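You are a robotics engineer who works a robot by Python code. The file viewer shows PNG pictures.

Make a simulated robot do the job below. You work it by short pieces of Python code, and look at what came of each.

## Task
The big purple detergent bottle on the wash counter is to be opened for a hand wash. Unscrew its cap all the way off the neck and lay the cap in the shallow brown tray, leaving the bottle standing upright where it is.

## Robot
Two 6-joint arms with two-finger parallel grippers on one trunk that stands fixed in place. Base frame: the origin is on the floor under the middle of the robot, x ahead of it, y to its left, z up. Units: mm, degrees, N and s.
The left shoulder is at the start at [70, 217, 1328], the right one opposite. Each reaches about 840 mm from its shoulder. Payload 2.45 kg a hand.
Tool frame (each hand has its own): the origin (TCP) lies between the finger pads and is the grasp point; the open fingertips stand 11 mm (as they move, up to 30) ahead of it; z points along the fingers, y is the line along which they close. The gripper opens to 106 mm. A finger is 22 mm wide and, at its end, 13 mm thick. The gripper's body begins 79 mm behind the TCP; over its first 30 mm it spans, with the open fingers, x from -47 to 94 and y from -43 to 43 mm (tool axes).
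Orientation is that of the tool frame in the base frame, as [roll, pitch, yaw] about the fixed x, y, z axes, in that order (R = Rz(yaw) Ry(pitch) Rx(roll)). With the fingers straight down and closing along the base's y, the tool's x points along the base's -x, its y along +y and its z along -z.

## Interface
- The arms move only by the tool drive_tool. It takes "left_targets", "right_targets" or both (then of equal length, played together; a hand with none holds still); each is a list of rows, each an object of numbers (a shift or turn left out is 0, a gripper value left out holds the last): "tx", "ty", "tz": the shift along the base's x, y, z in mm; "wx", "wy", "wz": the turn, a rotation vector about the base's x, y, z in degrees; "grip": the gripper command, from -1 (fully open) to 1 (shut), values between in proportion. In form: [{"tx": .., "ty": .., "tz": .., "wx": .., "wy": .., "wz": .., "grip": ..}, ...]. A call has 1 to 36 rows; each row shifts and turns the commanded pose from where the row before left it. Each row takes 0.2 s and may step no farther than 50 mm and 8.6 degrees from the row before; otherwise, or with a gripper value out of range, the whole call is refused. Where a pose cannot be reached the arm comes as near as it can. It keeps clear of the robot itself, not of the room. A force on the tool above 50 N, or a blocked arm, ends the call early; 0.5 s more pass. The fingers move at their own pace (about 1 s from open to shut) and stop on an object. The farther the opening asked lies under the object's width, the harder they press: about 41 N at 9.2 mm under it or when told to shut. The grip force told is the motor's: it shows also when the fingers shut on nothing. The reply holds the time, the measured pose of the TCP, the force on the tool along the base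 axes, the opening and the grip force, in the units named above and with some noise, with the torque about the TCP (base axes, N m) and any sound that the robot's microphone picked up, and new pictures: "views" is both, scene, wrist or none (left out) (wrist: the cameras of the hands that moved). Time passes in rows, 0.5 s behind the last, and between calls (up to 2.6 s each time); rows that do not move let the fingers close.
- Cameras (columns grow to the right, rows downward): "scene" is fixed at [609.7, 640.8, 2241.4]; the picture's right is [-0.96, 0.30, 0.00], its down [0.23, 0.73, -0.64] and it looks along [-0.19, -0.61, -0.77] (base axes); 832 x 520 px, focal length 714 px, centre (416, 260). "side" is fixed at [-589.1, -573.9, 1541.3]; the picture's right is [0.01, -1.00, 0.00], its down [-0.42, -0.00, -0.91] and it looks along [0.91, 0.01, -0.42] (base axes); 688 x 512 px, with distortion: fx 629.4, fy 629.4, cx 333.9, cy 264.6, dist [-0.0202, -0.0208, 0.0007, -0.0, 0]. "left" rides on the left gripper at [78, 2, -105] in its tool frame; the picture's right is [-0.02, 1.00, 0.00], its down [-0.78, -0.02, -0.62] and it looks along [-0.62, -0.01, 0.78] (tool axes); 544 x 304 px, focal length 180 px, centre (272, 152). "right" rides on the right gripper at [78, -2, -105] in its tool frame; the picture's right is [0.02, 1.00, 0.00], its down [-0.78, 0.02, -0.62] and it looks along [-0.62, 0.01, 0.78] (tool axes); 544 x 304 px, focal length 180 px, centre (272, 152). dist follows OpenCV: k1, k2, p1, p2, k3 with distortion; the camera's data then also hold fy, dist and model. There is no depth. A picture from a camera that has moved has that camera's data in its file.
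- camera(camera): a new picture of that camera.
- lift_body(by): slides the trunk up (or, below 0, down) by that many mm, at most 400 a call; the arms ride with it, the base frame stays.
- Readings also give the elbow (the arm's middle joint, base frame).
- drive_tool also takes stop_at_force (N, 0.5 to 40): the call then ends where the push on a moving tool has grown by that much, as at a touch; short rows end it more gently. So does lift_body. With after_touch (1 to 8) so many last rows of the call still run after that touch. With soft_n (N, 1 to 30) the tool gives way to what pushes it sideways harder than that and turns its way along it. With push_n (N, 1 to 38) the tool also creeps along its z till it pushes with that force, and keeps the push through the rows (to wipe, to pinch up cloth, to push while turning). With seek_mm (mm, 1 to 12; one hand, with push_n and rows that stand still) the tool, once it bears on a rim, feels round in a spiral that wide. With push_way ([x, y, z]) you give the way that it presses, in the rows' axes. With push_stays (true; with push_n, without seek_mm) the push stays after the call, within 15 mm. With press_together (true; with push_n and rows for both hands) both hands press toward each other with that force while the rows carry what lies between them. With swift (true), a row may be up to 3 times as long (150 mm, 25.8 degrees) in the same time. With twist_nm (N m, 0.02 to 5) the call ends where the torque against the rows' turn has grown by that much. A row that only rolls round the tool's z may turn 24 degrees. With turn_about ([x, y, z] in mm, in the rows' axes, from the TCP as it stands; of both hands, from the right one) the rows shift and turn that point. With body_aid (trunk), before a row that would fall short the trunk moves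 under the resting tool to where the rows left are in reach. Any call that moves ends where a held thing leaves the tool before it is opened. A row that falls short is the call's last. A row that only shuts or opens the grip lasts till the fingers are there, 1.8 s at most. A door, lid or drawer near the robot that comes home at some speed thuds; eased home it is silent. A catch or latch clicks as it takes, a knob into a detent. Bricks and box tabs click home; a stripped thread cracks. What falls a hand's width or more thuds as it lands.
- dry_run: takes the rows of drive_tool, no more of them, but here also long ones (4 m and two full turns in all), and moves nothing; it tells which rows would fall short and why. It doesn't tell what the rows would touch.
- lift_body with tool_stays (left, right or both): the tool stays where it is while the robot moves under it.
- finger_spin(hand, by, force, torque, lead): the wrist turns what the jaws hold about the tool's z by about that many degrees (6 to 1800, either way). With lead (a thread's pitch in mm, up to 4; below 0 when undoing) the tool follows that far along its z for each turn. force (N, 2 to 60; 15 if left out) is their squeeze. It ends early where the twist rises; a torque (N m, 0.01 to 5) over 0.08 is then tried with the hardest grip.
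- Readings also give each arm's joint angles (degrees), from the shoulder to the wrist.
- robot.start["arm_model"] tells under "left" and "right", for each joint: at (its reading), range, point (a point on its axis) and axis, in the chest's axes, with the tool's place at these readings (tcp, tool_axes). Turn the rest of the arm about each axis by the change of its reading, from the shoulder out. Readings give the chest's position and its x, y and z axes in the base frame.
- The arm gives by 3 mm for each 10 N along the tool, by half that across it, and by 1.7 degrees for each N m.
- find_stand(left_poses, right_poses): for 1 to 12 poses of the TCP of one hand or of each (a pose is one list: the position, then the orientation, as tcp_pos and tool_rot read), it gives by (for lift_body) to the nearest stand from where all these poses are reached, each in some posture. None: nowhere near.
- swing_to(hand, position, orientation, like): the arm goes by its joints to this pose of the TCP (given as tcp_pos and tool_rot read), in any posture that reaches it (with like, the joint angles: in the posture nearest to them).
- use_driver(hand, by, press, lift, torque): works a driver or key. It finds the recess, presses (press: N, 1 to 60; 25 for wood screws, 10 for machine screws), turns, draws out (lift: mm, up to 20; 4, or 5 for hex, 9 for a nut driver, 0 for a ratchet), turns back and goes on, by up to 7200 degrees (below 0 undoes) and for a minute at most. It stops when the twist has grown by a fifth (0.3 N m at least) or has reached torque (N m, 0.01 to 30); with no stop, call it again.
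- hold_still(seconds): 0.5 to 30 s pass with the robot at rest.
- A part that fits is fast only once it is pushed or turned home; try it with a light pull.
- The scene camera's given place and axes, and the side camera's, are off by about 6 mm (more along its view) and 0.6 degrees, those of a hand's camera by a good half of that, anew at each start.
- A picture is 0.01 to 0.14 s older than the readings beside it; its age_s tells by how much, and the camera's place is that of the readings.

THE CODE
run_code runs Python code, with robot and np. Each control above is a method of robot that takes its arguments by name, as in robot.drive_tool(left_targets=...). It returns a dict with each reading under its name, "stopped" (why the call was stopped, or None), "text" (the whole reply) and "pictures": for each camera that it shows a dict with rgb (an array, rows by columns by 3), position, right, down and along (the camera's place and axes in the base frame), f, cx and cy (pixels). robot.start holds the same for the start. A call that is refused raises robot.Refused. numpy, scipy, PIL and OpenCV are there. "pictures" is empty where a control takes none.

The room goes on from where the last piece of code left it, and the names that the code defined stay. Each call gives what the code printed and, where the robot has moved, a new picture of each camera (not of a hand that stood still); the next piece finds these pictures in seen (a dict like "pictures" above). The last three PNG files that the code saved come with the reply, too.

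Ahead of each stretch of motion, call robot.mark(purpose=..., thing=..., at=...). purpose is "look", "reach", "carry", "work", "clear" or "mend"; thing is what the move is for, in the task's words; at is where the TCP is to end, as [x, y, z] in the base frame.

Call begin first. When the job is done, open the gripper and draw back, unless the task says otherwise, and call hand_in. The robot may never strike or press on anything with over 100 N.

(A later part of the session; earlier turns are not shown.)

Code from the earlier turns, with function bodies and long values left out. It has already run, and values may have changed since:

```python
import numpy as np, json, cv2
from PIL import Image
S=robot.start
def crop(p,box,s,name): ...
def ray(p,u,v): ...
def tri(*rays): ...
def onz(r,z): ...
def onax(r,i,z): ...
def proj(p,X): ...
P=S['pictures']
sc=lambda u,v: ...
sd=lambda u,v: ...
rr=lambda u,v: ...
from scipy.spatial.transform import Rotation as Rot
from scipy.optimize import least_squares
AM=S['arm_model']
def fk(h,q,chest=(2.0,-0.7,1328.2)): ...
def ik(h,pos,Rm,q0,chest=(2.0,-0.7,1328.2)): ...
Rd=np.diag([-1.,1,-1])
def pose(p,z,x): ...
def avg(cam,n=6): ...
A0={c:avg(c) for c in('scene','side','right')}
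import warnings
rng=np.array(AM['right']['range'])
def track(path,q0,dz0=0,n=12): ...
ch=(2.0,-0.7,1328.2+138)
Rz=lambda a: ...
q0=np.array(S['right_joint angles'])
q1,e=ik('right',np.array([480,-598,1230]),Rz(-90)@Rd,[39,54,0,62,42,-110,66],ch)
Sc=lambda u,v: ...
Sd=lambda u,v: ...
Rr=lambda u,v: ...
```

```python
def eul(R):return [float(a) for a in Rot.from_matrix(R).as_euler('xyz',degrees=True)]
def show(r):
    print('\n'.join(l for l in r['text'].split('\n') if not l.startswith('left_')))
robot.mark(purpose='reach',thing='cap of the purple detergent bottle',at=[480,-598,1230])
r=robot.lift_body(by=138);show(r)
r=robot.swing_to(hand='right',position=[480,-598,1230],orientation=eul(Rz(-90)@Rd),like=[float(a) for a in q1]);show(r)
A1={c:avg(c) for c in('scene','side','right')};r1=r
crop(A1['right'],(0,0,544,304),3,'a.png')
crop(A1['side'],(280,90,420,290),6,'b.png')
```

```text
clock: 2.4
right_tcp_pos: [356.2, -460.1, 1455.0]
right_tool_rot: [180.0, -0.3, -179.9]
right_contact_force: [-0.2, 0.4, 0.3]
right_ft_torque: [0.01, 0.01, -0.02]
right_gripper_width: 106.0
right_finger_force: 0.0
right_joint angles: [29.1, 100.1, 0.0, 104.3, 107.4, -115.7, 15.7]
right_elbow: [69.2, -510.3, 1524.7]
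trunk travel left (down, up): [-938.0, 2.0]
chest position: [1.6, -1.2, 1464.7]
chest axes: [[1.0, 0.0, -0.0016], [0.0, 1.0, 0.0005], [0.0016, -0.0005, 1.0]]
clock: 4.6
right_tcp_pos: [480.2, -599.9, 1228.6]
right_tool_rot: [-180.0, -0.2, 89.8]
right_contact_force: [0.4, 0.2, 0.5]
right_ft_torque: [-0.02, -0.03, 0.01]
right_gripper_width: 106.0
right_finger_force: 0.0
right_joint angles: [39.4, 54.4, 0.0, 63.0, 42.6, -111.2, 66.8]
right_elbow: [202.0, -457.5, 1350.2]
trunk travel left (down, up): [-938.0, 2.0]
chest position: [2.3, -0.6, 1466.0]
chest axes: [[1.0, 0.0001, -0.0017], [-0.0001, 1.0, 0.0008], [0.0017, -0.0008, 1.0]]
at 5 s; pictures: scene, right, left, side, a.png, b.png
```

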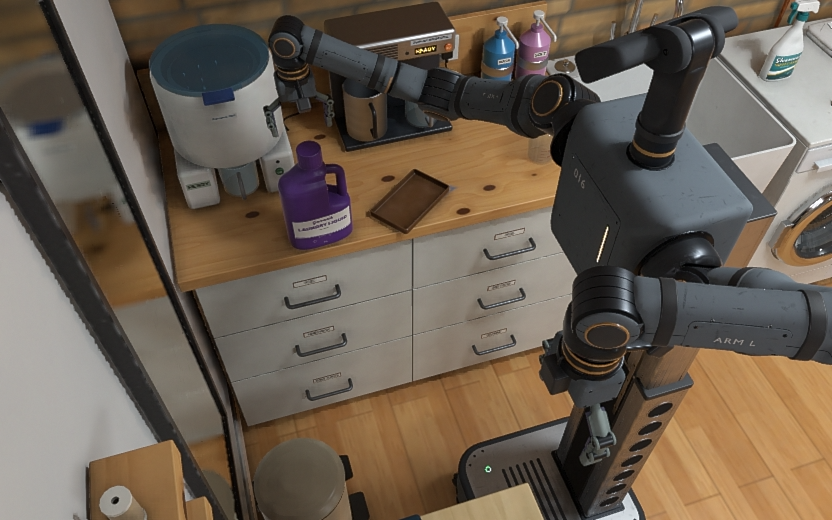

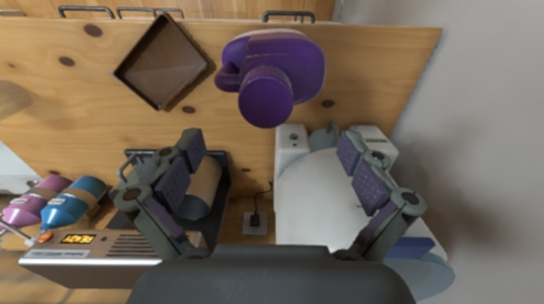

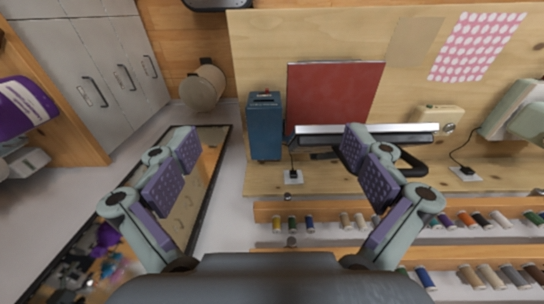

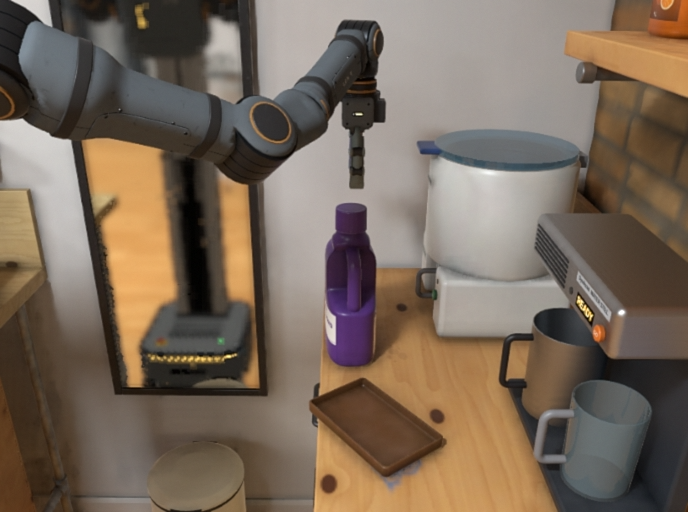

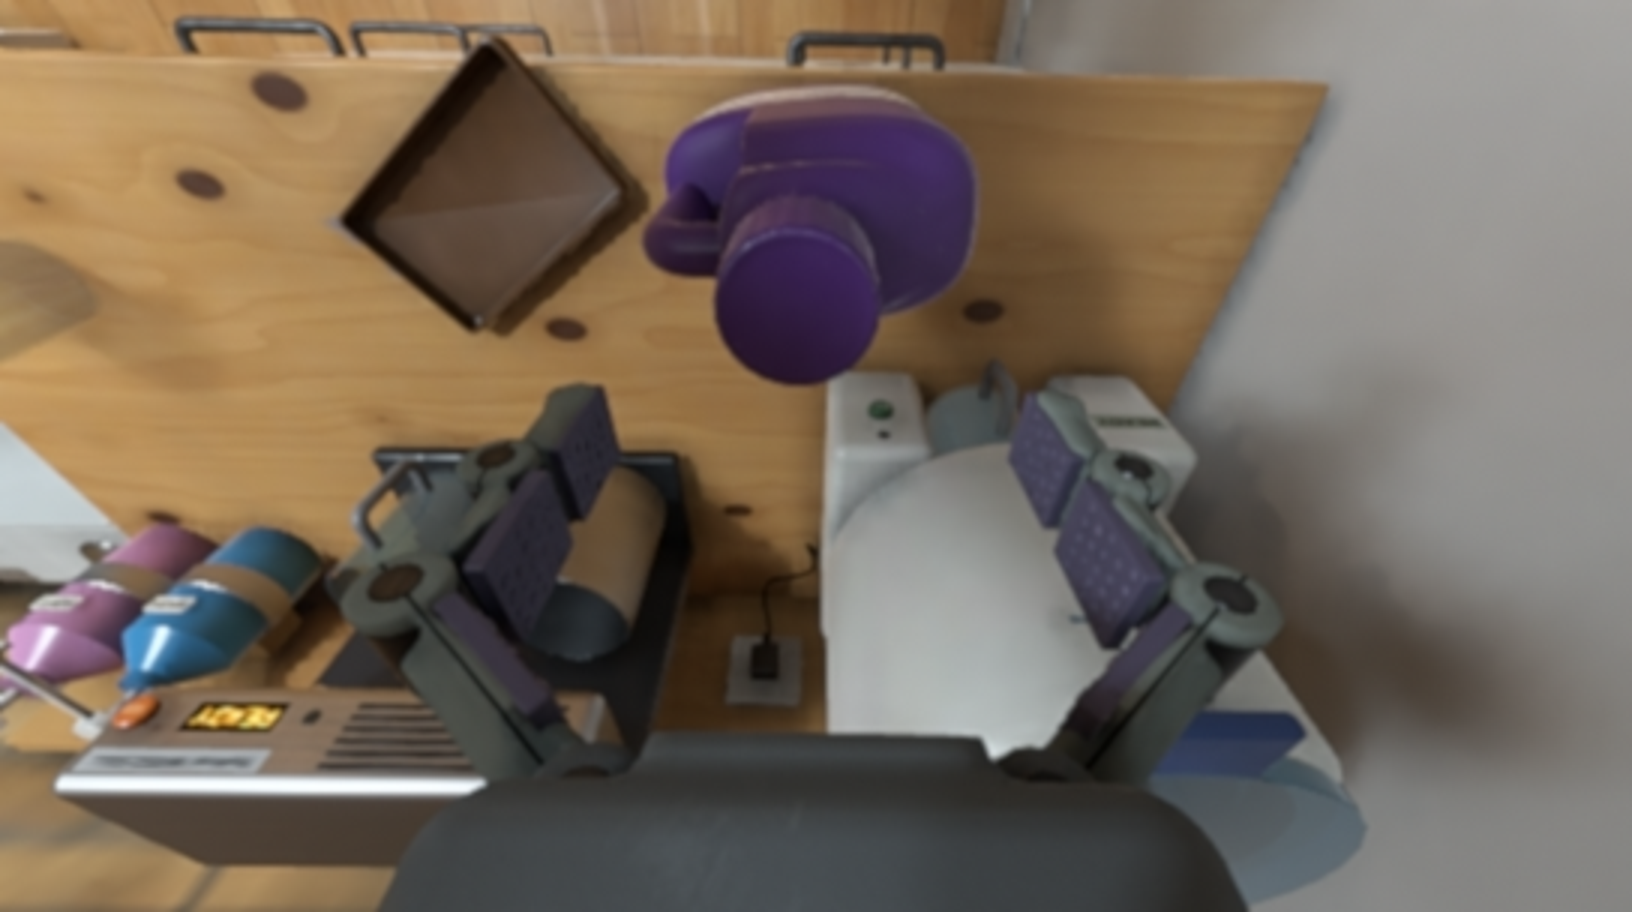

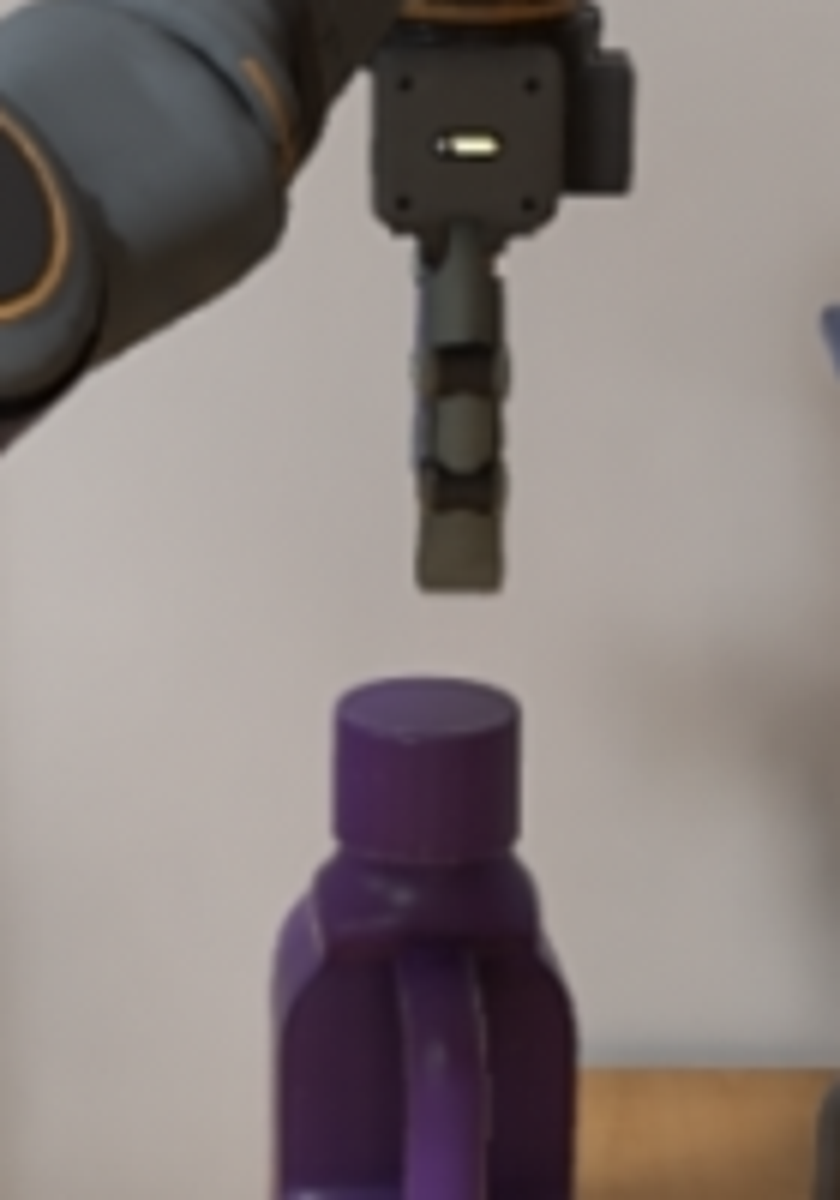

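```python
def Rt(r):return Rot.from_euler('xyz',r['right_tool_rot'],degrees=True).as_matrix()
obs={ # name: {cam:(u,v)}
'A':dict(sc=(250+820/5,110+297/5),sd=(280+650/4,180+1030/4),h1=(475/3,331/3)),
'B':dict(sc=(250+997/5,110+382/5),sd=(280+420/4,180+1155/4),h1=(340/3,220/3)),
'C':dict(sc=(250+782/5,110+603/5),sd=(280+122/4,180+885/4),h1=(492/3,39/3),h0=(735/3,17/3)),
'D':dict(sc=(250+602/5,110+508/5),sd=(280+335/4,180+795/4),h1=(627/3,192/3),h0=(633/3,130/3)),
'k1':dict(sc=(250+691/5,110+343/5),sd=(280+628/4,180+943/4),h1=(566/3,328/3)),
'k2':dict(sc=(250+1066/5,110+506/5),sd=(280+196/4,180+1210/4),h1=(279/3,91/3)),
'k3':dict(sc=(250+15/5,110+521/5),sd=(280+486/4,180+509/4),h1=(983/3,311/3)),
'k4':dict(sc=(270+249/5,684/5),h0=(276/3,183/3),h1=(737/3,510/3)),
'green':dict(sc=(270+47/5,856/5),h0=(501/3,367/3),h1=(880/3,410/3)),
'dot':dict(sc=(270+39/5,808/5),h0=(482/3,382/3),h1=(883/3,434/3),sd=(280+631/4,180+404/4)),
'corner':dict(h0=(754/3,526/3),h1=(1329/3,85/3)),
'cap':dict(sc=(270+192/5,742/5),sd=(310+413/10,190+181/10)),
}
names=list(obs)
base={'sc':A0['scene'],'sd':A0['side'],'h0':A0['right'],'h1':A1['right']}
tools={'h0':S,'h1':r1}
def adj(p,d,R0=np.eye(3)):
    q=dict(p);R=Rot.from_rotvec(R0@np.radians(d[3:])).as_matrix()
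    q['position']=p['position']+R0@d[:3]
    for k in('right','down','along'):q[k]=R@p[k]
    return q
def cams(x):
    c={'sc':adj(base['sc'],x[:6]),'sd':adj(base['sd'],x[6:12])}
    for k in tools:c[k]=adj(base[k],x[12:18],Rt(tools[k]))
    return c
crop(A1['right'],(225,55,305,135),12,'a.png')
crop(A1['right'],(170,115,370,185),8,'b.png')
crop(A1['scene'],(255,70,345,175),10,'c.png')
```

```text
at 5 s; pictures: a.png, b.png, c.png
```

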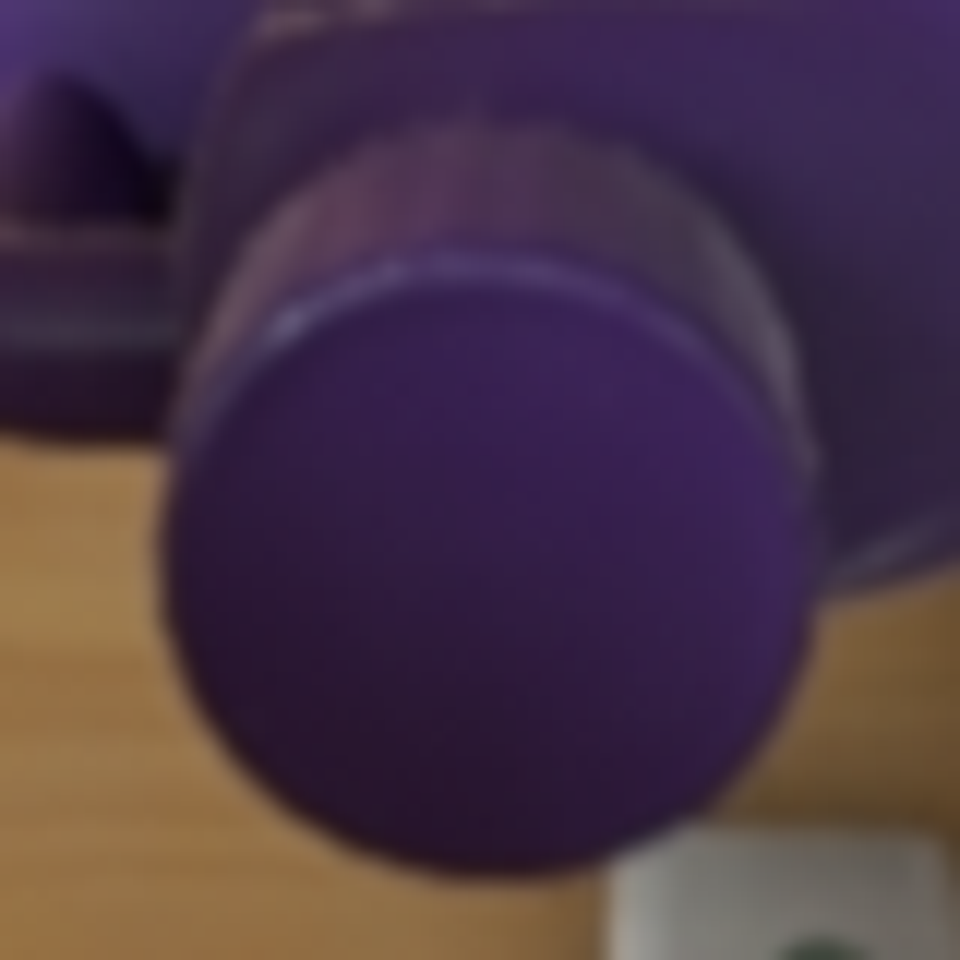

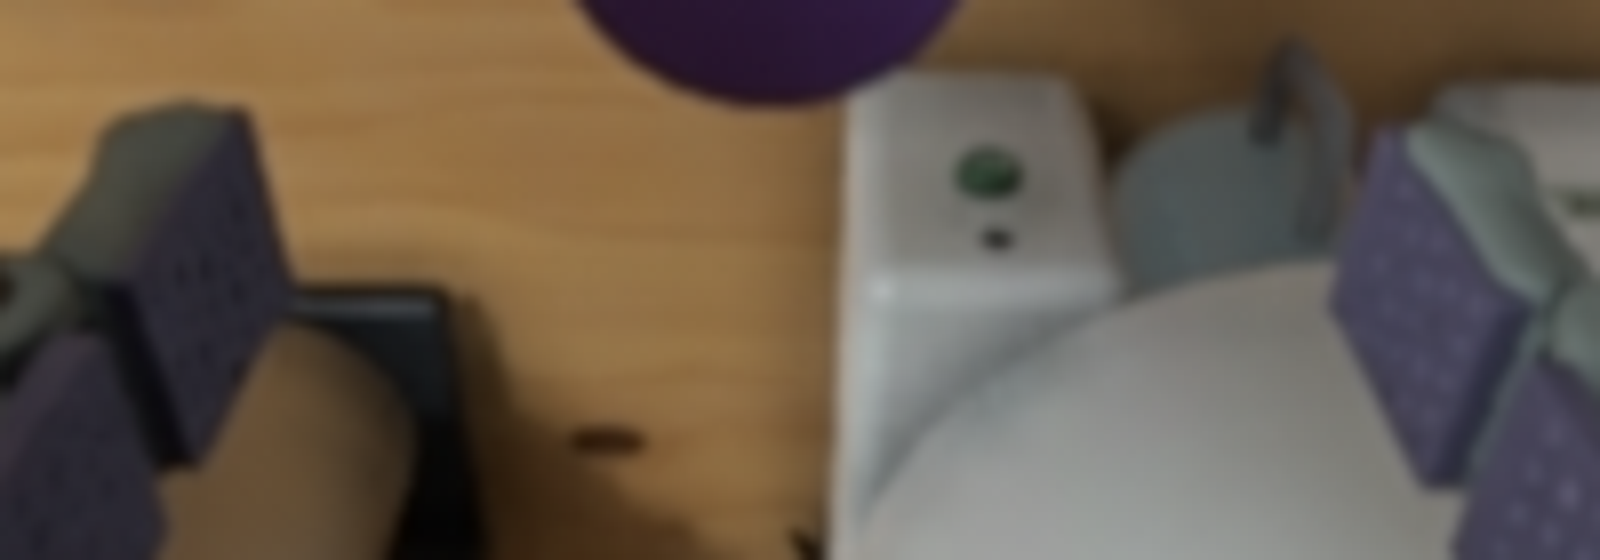

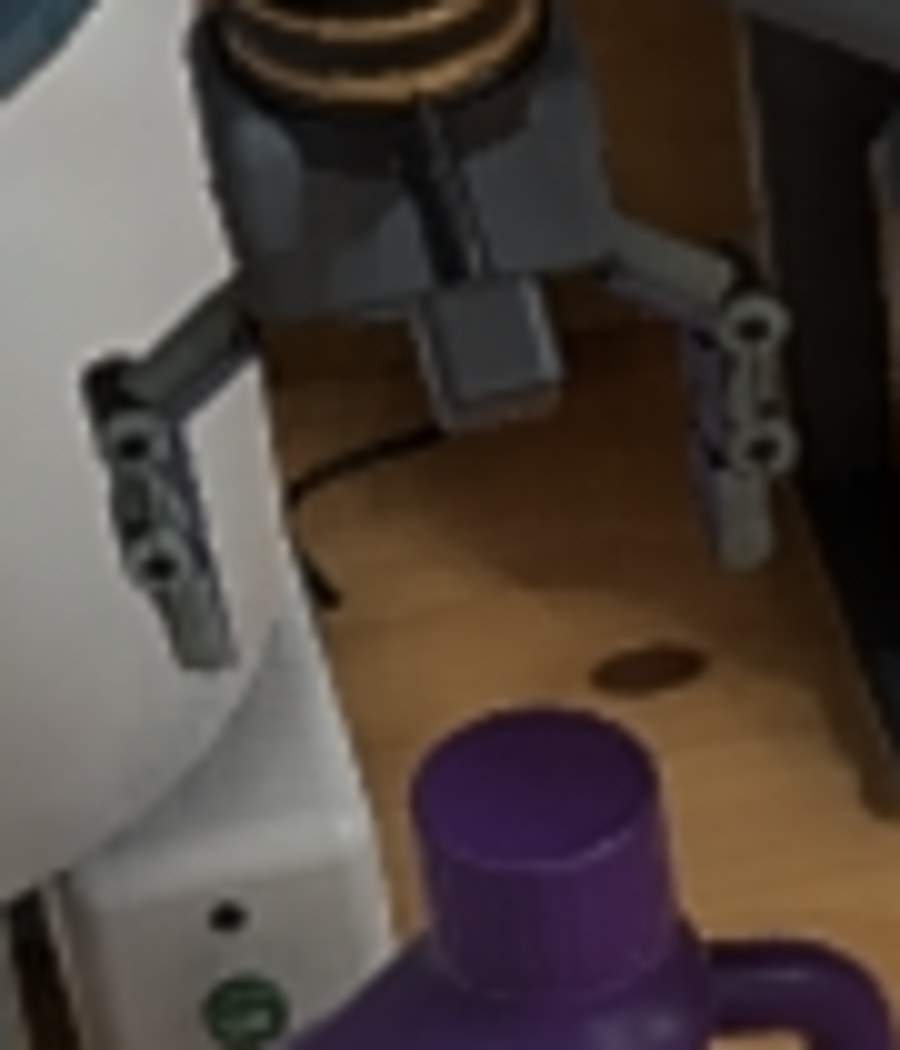

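```python
rims={'h1':[(225+u/12,55+v/12) for u,v in [(157,550),(182,675),(250,778),(350,852),(490,884),(615,862),(715,805),(790,700),(822,570),(785,425),(690,315),(590,265),(480,250),(370,265),(275,322),(195,425)]]}
Tp=lambda r,v:np.array(r['right_tcp_pos'])+Rt(r)@np.array(v,float)
def solve():
    n=len(names)
    def res(x):
        c=cams(x);out=[x[:3]/5,x[3:6]/.45,x[6:9]/5,x[9:12]/.45,x[12:15]/2.5,x[15:18]/.3]
        X=x[18:18+3*n].reshape(-1,3);e=x[18+3*n:]
        for i,k in enumerate(names):
            for cn,uv in obs[k].items():out.append((proj(c[cn],X[i])[0]-uv)/(0.9 if k in 'ABCD' else 0.5))
        cap=X[names.index('cap')]
        for cn,l in rims.items():
            out.append(np.array([np.linalg.norm(onz(ray(c[cn],*uv),cap[2]-.5)[:2]-cap[:2])-e[0] for uv in l])/.6)
        out.append([(e[0]-15.6/629.4*(cap-c['sd']['position'])@c['sd']['along'])/.3])
        # pad tip corners
        for v,uv in [((11,-53,11),(245,108)),((-11,-53,11),(296,297)),((11,53,11),(1377,130)),((-11,53,11),(1328,305))]:
            out.append((proj(c['h1'],Tp(r1,v))[0]-(170+uv[0]/8,115+uv[1]/8))/1.2)
        # knuckle pins, symmetric
        for j,(hl,hr,sl,sr) in enumerate([((496,456),(1133,468),(762,448),(157,565)),((397,581),(1232,594),(754,326),(131,444))]):
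            a=e[1+3*j:4+3*j]
            for s,h,s2 in((-1,hl,sl),(1,hr,sr)):
                Xw=Tp(r1,a*[1,s,1])
                out.append((proj(c['h1'],Xw)[0]-np.array(h)/3)/.5)
                out.append((proj(c['sc'],Xw)[0]-(255+s2[0]/10,70+s2[1]/10))/.4)
        out.append((proj(c['sd'],Tp(r1,(0,-64,10.5)))[0]-(280+460/6,90+593/6))/.5)
        kz=[X[names.index(k)][2] for k in('k1','k2','k3','k4','corner')];out.append((kz-np.mean(kz))/1.)
        return np.concatenate(out)
    x0=np.r_[np.zeros(18),np.concatenate([tri(*[ray(base[cn],*uv) for cn,uv in obs[k].items()])[0] for k in names]),27.7,11,65,-20,11,70,-50]
    s=least_squares(res,x0,loss='soft_l1');x=s.x
    print('rms',np.sqrt(np.mean(res(x)**2)),np.abs(res(x)).max());print(x[:18].reshape(3,6))
    X=dict(zip(names,x[18:18+3*n].reshape(-1,3)))
    for k in X:print(k,X[k])
    print(x[18+3*n:]);return x,X
xb,XB=solve();C=cams(xb)
cap=XB['cap']
print('cap bottom (near edge)',onax(ray(C['sd'],310+412/10,190+436/10),0,cap[0]-27.7))
print('handle top',onax(ray(C['sc'],255+760/10,70+942/10),1,cap[1]-8))
```

```text
rms 0.44281485579462454 2.935614079644837
[[-0.5 -1.6 -3.3  0.3  0.  -0.3]
 [-0.1  3.   0.1 -0.  -0.1  0.2]
 [ 4.3 -1.2 -0.6  0.   0.2  0.1]]
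A [ 181.8 -731.7  893.3]
B [ 112.3 -639.   894.3]
C [ 268.5 -524.9  894.3]
D [ 338.4 -615.5  892.5]
k1 [ 254.9 -734.4  877.6]
k2 [ 101.2 -557.8  878. ]
k3 [ 629.4 -709.3  878.2]
k4 [ 395.3 -957.9  878. ]
green [ 537.3 -764.2  957.4]
dot [ 536.6 -767.5  987.9]
corner [ 836.5 -540.2  877.9]
cap [ 473.8 -592.8 1163.2]
[ 27.7  11.5  66.  -18.6  11.9  66.7 -51. ]
cap bottom (near edge) [ 446.1 -592.4 1125.4]
handle top [ 426.1 -600.8 1095.1]
at 5 s; pictures: none, as the robot has not moved
```

```python
tgt=np.array([473.8,-592.8,1160.5])
robot.mark(purpose='reach',thing='cap of the purple detergent bottle',at=tgt.tolist())
d=tgt-np.array(r['right_tcp_pos'])
w=np.degrees(Rot.from_matrix(Rz(-180)@Rd@Rt(r).T).as_rotvec());print(d,w)
n=11
sxy=np.diff(np.sin(np.linspace(0,np.pi/2,n+1)))
rows=[dict(tx=d[0]*sxy[i],ty=d[1]*sxy[i],tz=d[2]/n,wx=w[0]/n,wy=w[1]/n,wz=w[2]/n,grip=-0.5) for i in range(n)]
r=robot.drive_tool(right_targets=rows);show(r);r2=r
A2={c:avg(c) for c in('scene','side','right')}
crop(A2['right'],(190,100,350,240),7,'a.png')
crop(A2['side'],(300,150,400,270),9,'b.png')
crop(A2['scene'],(265,95,355,200),10,'c.png')
```

```text
[ -6.4   7.1 -68.1] [ -0.2   0.2 -89.8]
clock: 8.2
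right_tcp_pos: [474.2, -591.5, 1162.7]
right_tool_rot: [-179.9, 0.2, 0.4]
right_contact_force: [-0.8, 0.1, -0.2]
right_ft_torque: [-0.01, 0.0, 0.01]
right_gripper_width: 80.2
right_finger_force: 0.0
right_joint angles: [29.5, 54.0, 0.0, 64.6, 46.3, -103.0, 158.7]
right_elbow: [180.1, -457.3, 1331.5]
right joints allow a turn about the tool's z of: [10.0, -330.0]
trunk travel left (down, up): [-938.0, 2.0]
chest position: [2.7, -0.5, 1466.0]
chest axes: [[1.0, 0.0, -0.002], [0.0, 1.0, 0.0007], [0.002, -0.0007, 1.0]]
at 8 s; pictures: scene, right, side, a.png, b.png, c.png
```

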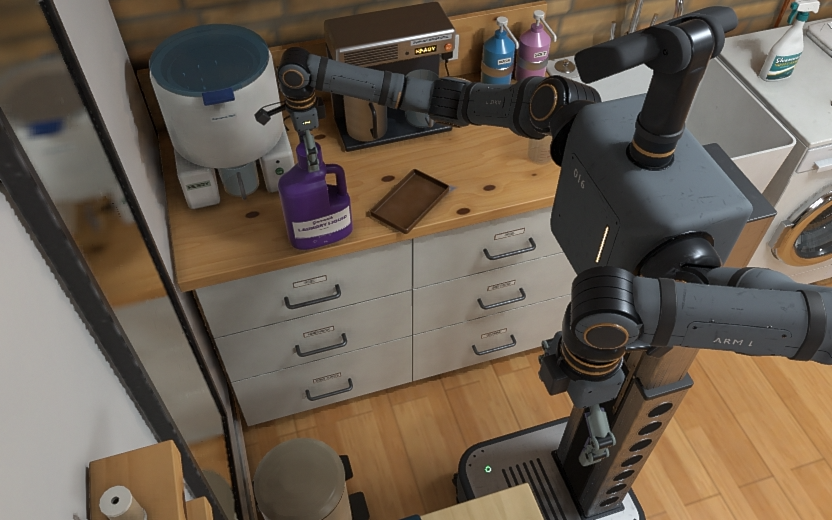

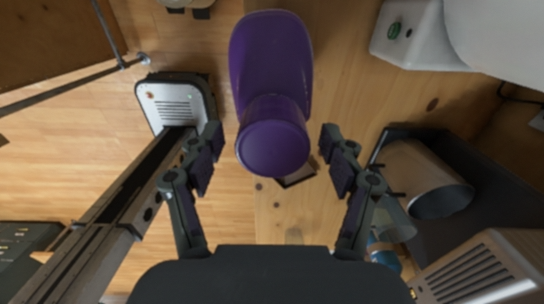

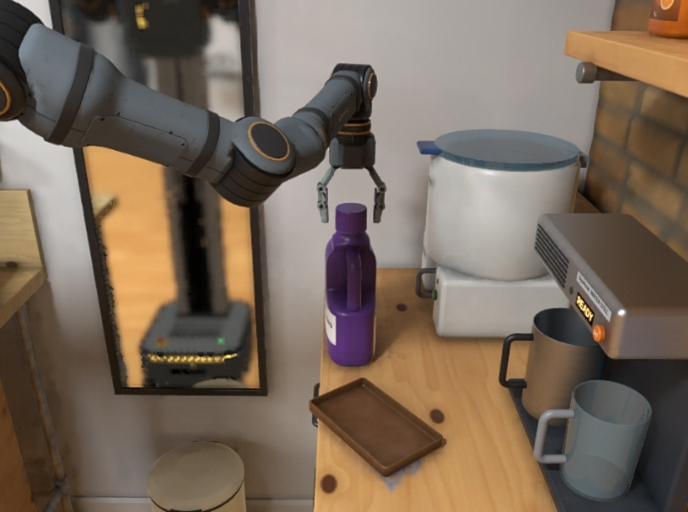

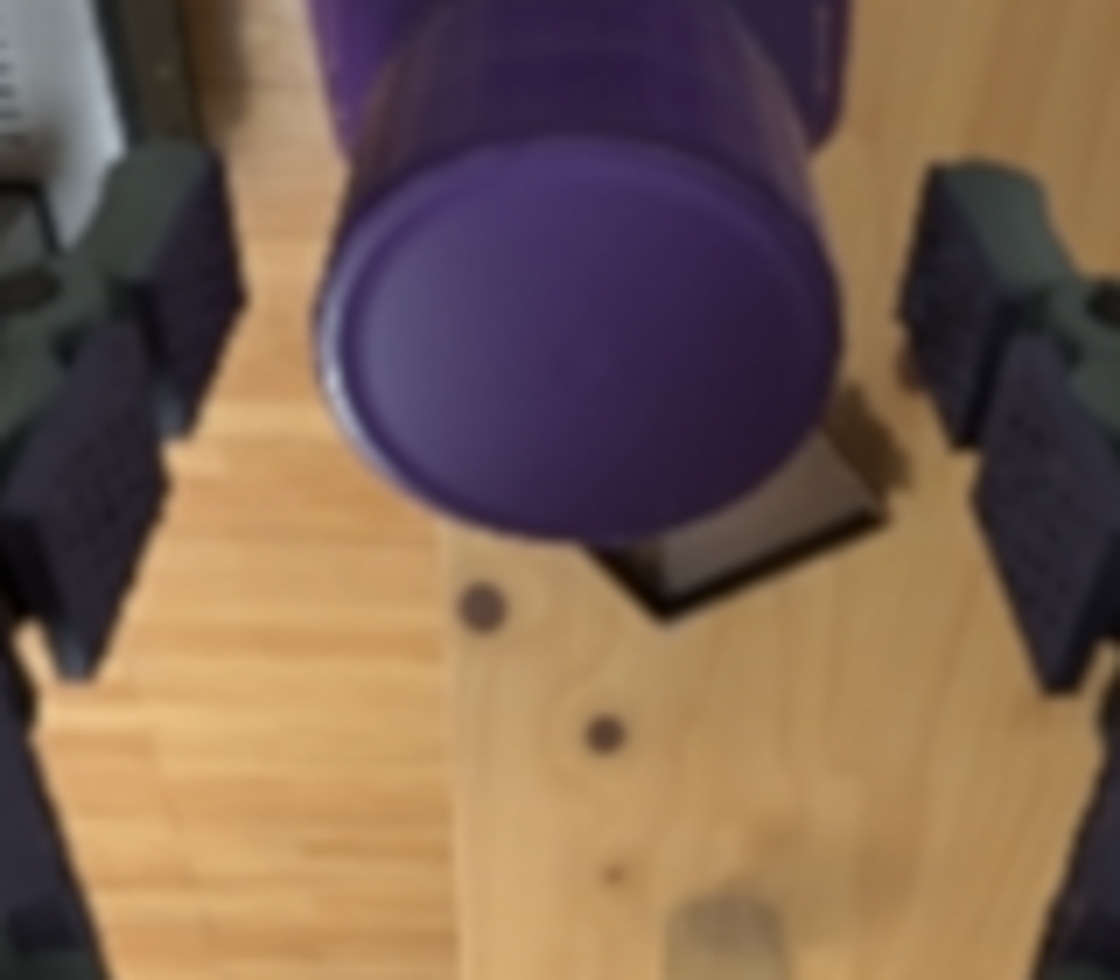

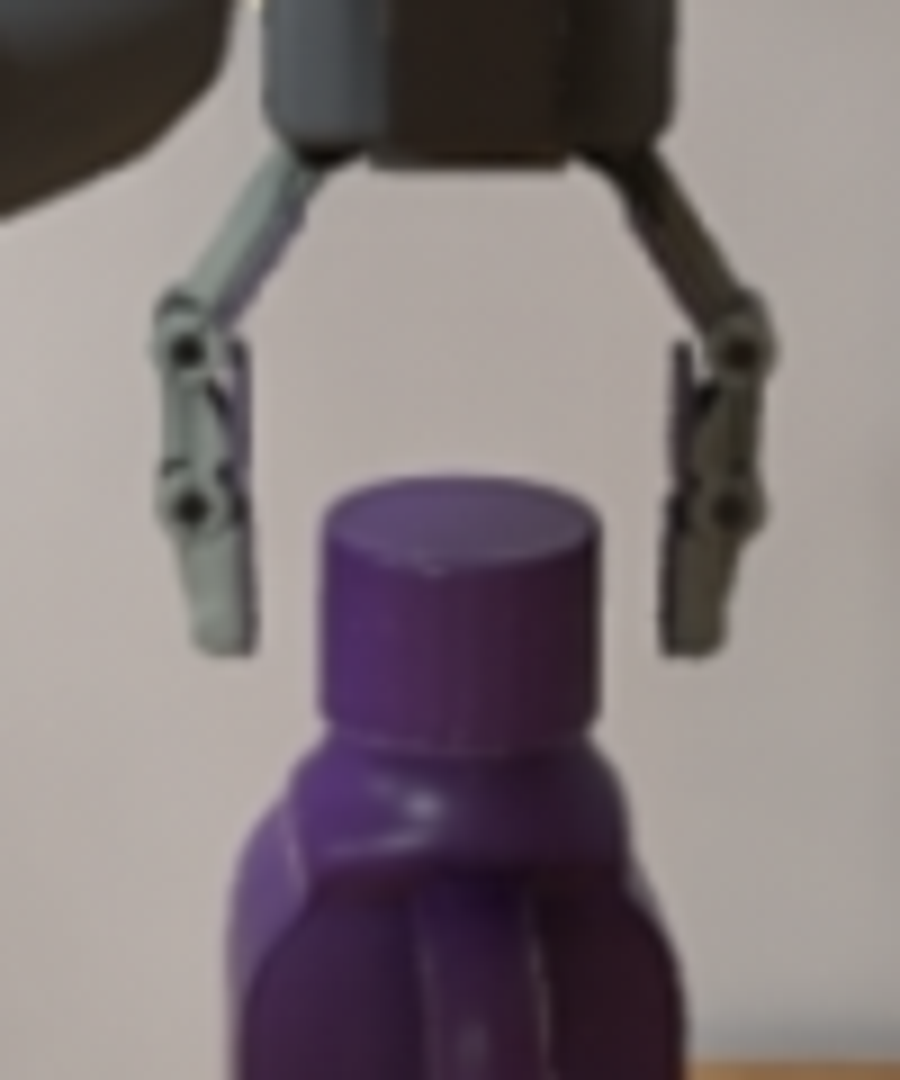

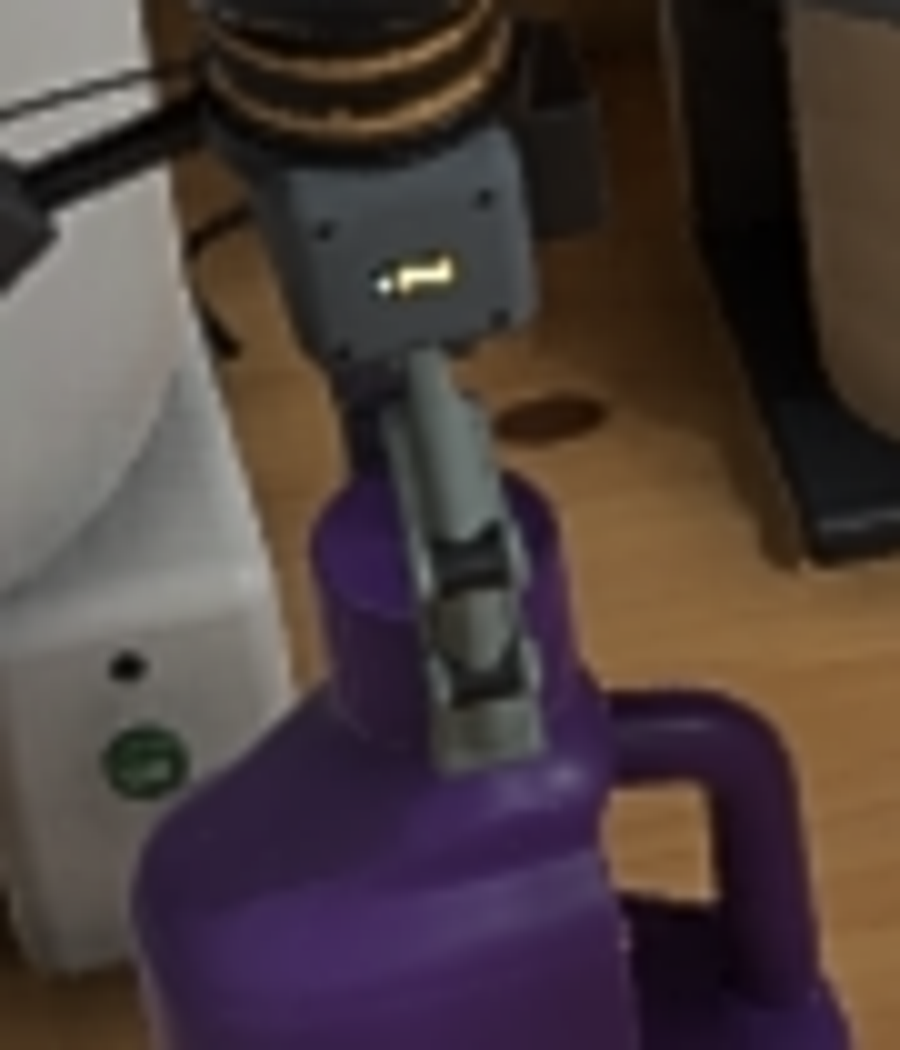

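```python
base['h2']=A2['right'];tools['h2']=r2
h2=lambda u,v:(190+u/7,100+v/7)
rims['h2']=[h2(*p) for p in [(314,345),(335,420),(400,492),(480,530),(570,543),(680,528),(770,480),(825,420),(843,335),(815,245),(720,165),(580,133),(450,157),(360,228)]]
obs['A']['h2']=h2(888,518);obs['B']['h2']=h2(668,622);obs['k2']['h2']=h2(483,608)
xb,XB=solve();C=cams(xb);cap=XB['cap'];print(cap-np.array(r2['right_tcp_pos']))
print('tips z',onax(ray(C['sd'],300+230/9,150+657/9),0,474-11))
```

```text
rms 0.5579604196435326 2.6400172856640896
[[-0.9 -0.2 -2.5  0.3  0.  -0.2]
 [-1.1  2.9  0.1 -0.  -0.1  0.2]
 [ 5.6 -1.  -1.4 -0.   0.1  0. ]]
A [ 181.6 -731.3  893.4]
B [ 112.1 -639.   894.3]
C [ 268.2 -524.4  894.3]
D [ 338.4 -615.1  892.5]
k1 [ 254.9 -734.1  877.6]
k2 [ 100.9 -557.5  878. ]
k3 [ 629.8 -708.9  878.2]
k4 [ 395.2 -958.3  877.9]
green [ 537.6 -764.6  956.8]
dot [ 536.8 -767.3  988. ]
corner [ 837.8 -539.4  877.9]
cap [ 474.2 -591.6 1163.5]
[ 27.8  12.7  66.  -19.6  13.2  66.7 -52. ]
[-0.  -0.1  0.8]
tips z [ 463.  -546.2 1139. ]
at 8 s; pictures: none, as the robot has not moved
```

```python
robot.mark(purpose='work',thing='cap of the purple detergent bottle',at=[474.2,-591.6,1162])
r=robot.drive_tool(right_targets=[dict(grip=1)]);show(r);r3=r
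if r['stopped'] is None and 48<r['right_gripper_width']<58:
    rows=[{} for _ in range(4)]+[dict(wz=3) for _ in range(5)]
    r=robot.drive_tool(right_targets=rows,push_n=30);show(r)
A3={c:avg(c) for c in('scene','side','right')}
crop(A3['right'],(150,0,400,220),4,'a.png')
def pair(a,b,box,s,name):
    ims=[Image.fromarray(p['rgb']).crop(box) for p in(a,b)]
    im=Image.fromarray(np.hstack([np.array(i) for i in ims]));im.resize((im.width*s,im.height*s),Image.BICUBIC).save(name)
pair(A2['side'],A3['side'],(300,150,400,380),5,'b.png')
pair(A2['scene'],A3['scene'],(265,115,365,260),6,'c.png')
```

```text
clock: 9.5
right_tcp_pos: [473.8, -592.0, 1162.7]
right_tool_rot: [-179.8, 0.2, 0.4]
right_contact_force: [1.0, -1.4, 2.3]
right_mean force: [0.45, -0.88, 1.0]
right_ft_torque: [0.03, -0.05, 0.02]
right_gripper_width: 57.3
right_finger_force: 40.4
right_joint angles: [29.5, 54.0, 0.0, 64.4, 46.4, -103.1, 158.6]
right_elbow: [179.9, -457.8, 1328.3]
right joints allow a turn about the tool's z of: [10.0, -330.0]
trunk travel left (down, up): [-938.0, 2.0]
chest position: [2.8, -0.8, 1466.0]
chest axes: [[1.0, 0.0, -0.002], [0.0, 1.0, 0.0009], [0.002, -0.0009, 1.0]]
clock: 11.9
right_tcp_pos: [473.3, -589.3, 1159.4]
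right_tool_rot: [179.3, -0.3, 13.8]
right_contact_force: [0.4, -0.1, 26.3]
right_ft_torque: [-0.06, -0.18, -0.7]
right_gripper_width: 56.4
right_finger_force: 38.1
right_joint angles: [29.5, 53.4, 0.0, 64.0, 45.4, -101.9, 145.0]
right_elbow: [182.8, -458.1, 1326.9]
right joints allow a turn about the tool's z of: [20.0, -310.0]
trunk travel left (down, up): [-938.0, 2.0]
chest position: [-2.5, 3.4, 1466.9]
chest axes: [[1.0, 0.0, 0.0009], [0.0, 1.0, -0.0026], [-0.0009, 0.0026, 1.0]]
at 12 s; pictures: scene, right, left, side, a.png, b.png, c.png
```

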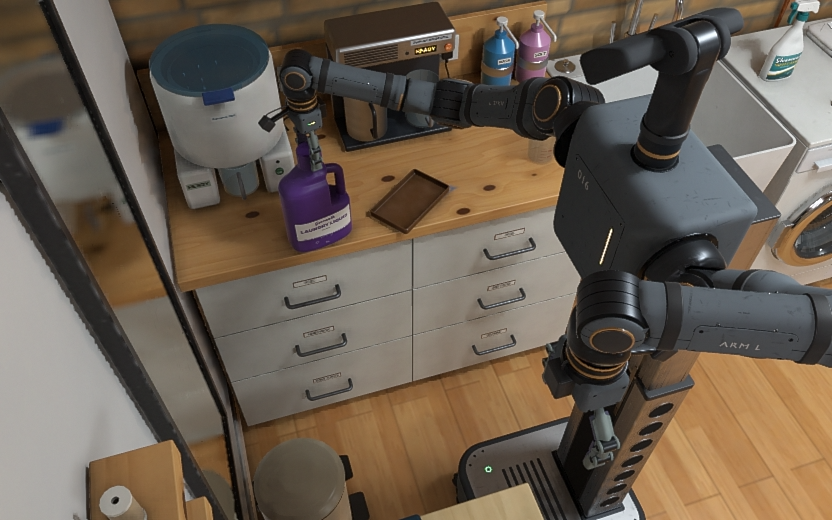

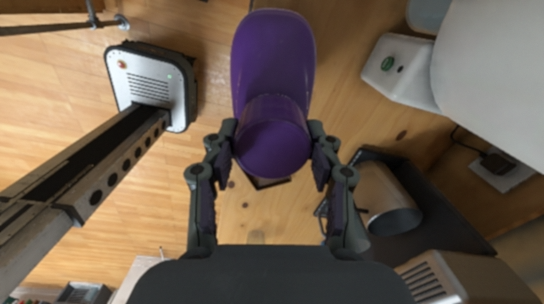

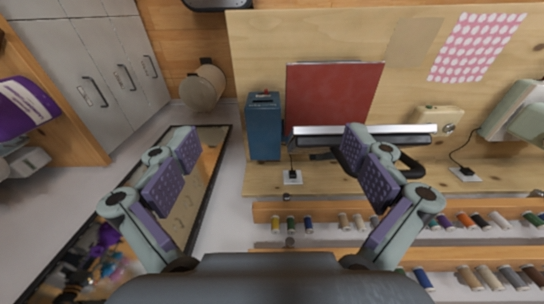

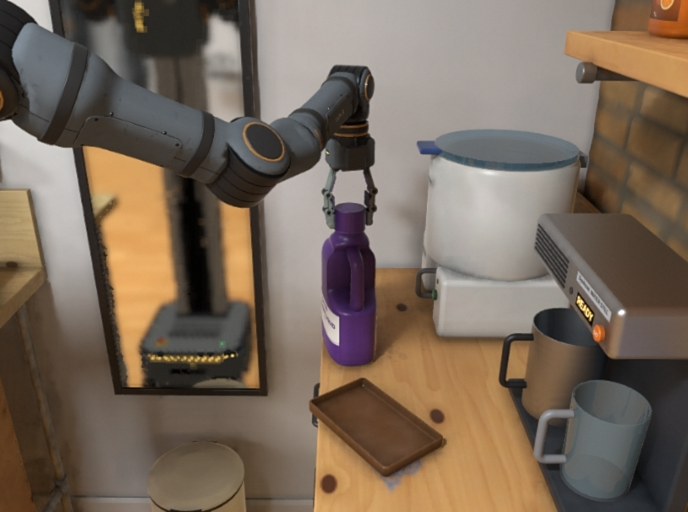

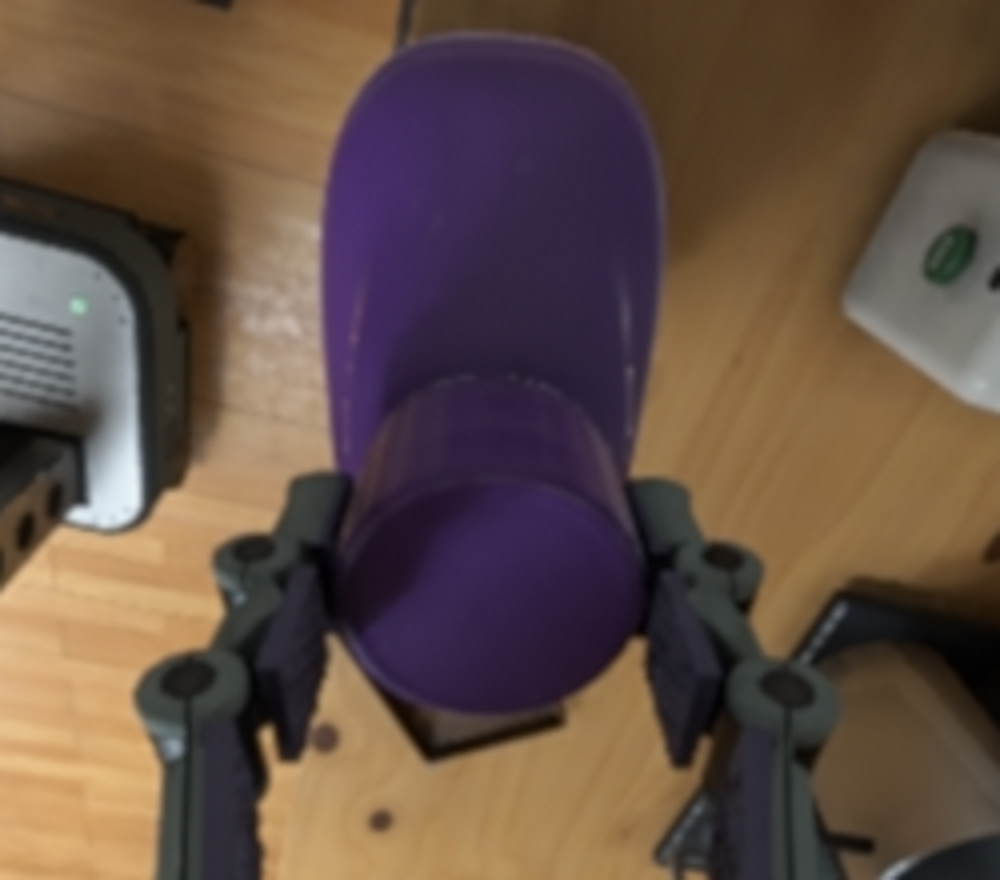

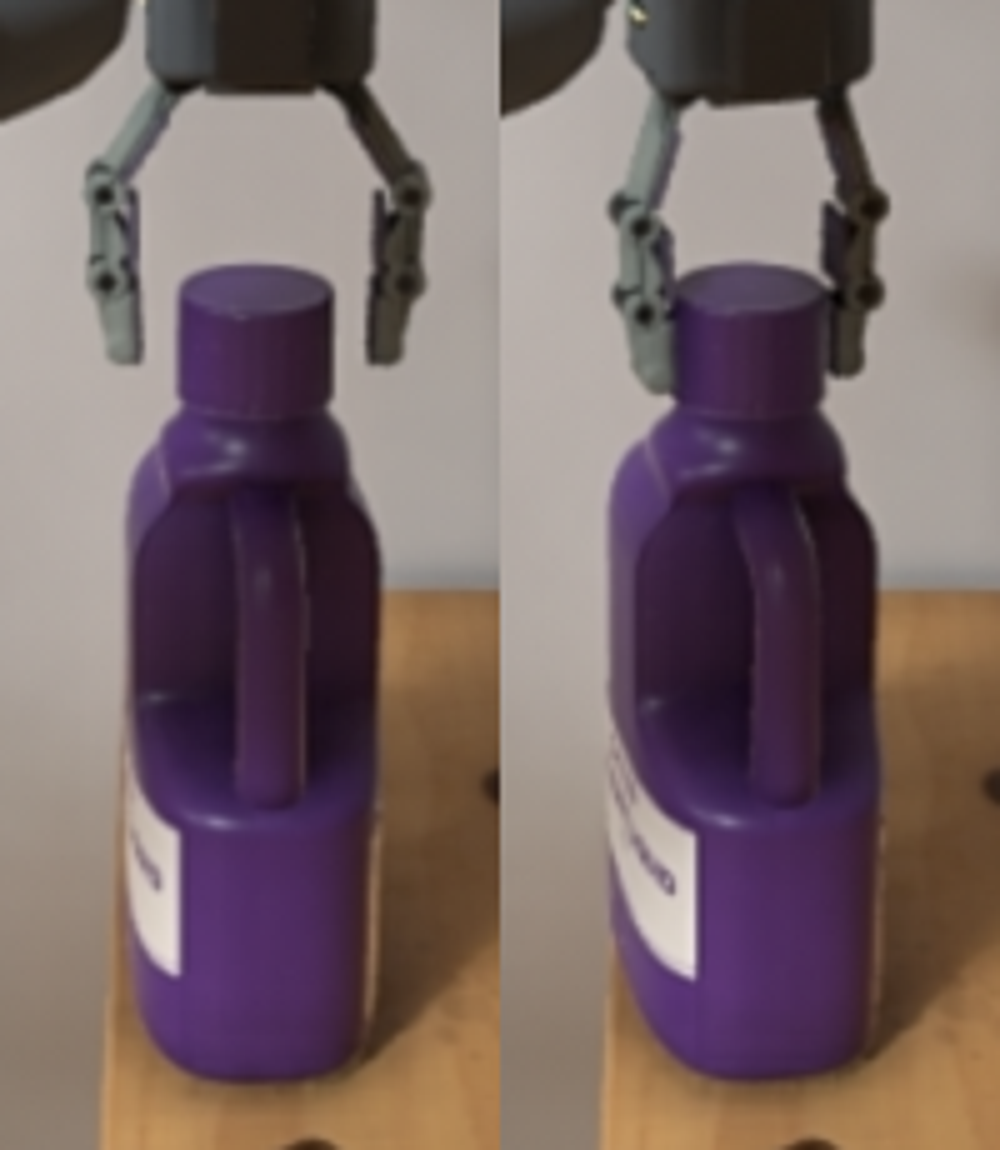

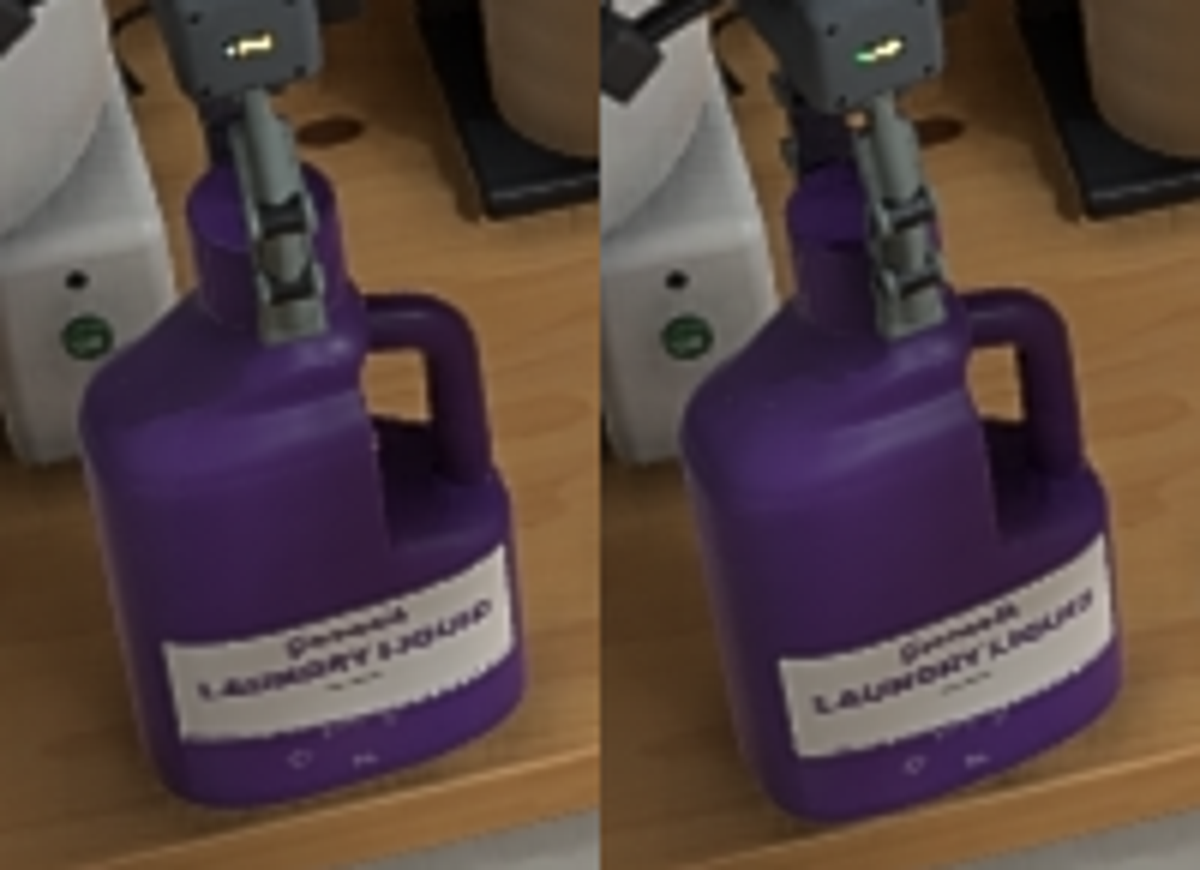

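```python
rc=robot.camera(camera='right');print(rc['text'])
def ortho(p,z,ctr,half=110,s=4):
    g=np.arange(-half*s,half*s)/s
    X,Y=np.meshgrid(ctr[0]+g,ctr[1]-g)
    uv=proj(p,np.c_[X.ravel(),Y.ravel(),np.full(X.size,z)]).astype(np.float32)-0.5
    return cv2.remap(p['rgb'],uv[:,0].reshape(X.shape),uv[:,1].reshape(X.shape),cv2.INTER_CUBIC)
def hc(p,r):return adj(p,xb[12:18],Rt(r))
r4=r
o=[ortho(hc(A['right'],rr_),1065,(474,-591)) for A,rr_ in((A2,r2),(A3,r4))]
Image.fromarray(np.hstack(o)).save('a.png')
def lab(uv,z):return onz(ray(C['sc'],265+uv[0]/6,115+uv[1]/6),z)
Lr=tri(ray(C['sc'],265+504/6,115+545/6),ray(C['sd'],300+179/5,150+829/5));print(Lr)
Lr2=tri(ray(C['sc'],265+503/6,115+533/6),ray(C['sd'],300+195/5,150+834/5));print(Lr2)
z=Lr[0][2]
for a,b in(((163,643),Lr[0]),((180,661),Lr2[0])):
    a=lab(a,z);print(a,b,np.degrees(np.arctan2(*(a-b)[[1,0]])))
```

```text
taken
(array([ 400.3, -564.5,  984. ]), [0.9, 0.9])
(array([ 398.8, -570.8,  983.4]), [0.1, 0.1])
[ 542.6 -551.3  984. ] [ 400.3 -564.5  984. ] 5.332735906873149
[ 538.  -539.7  984. ] [ 398.8 -570.8  983.4] 12.60346397547148
at 12 s; pictures: a.png
```

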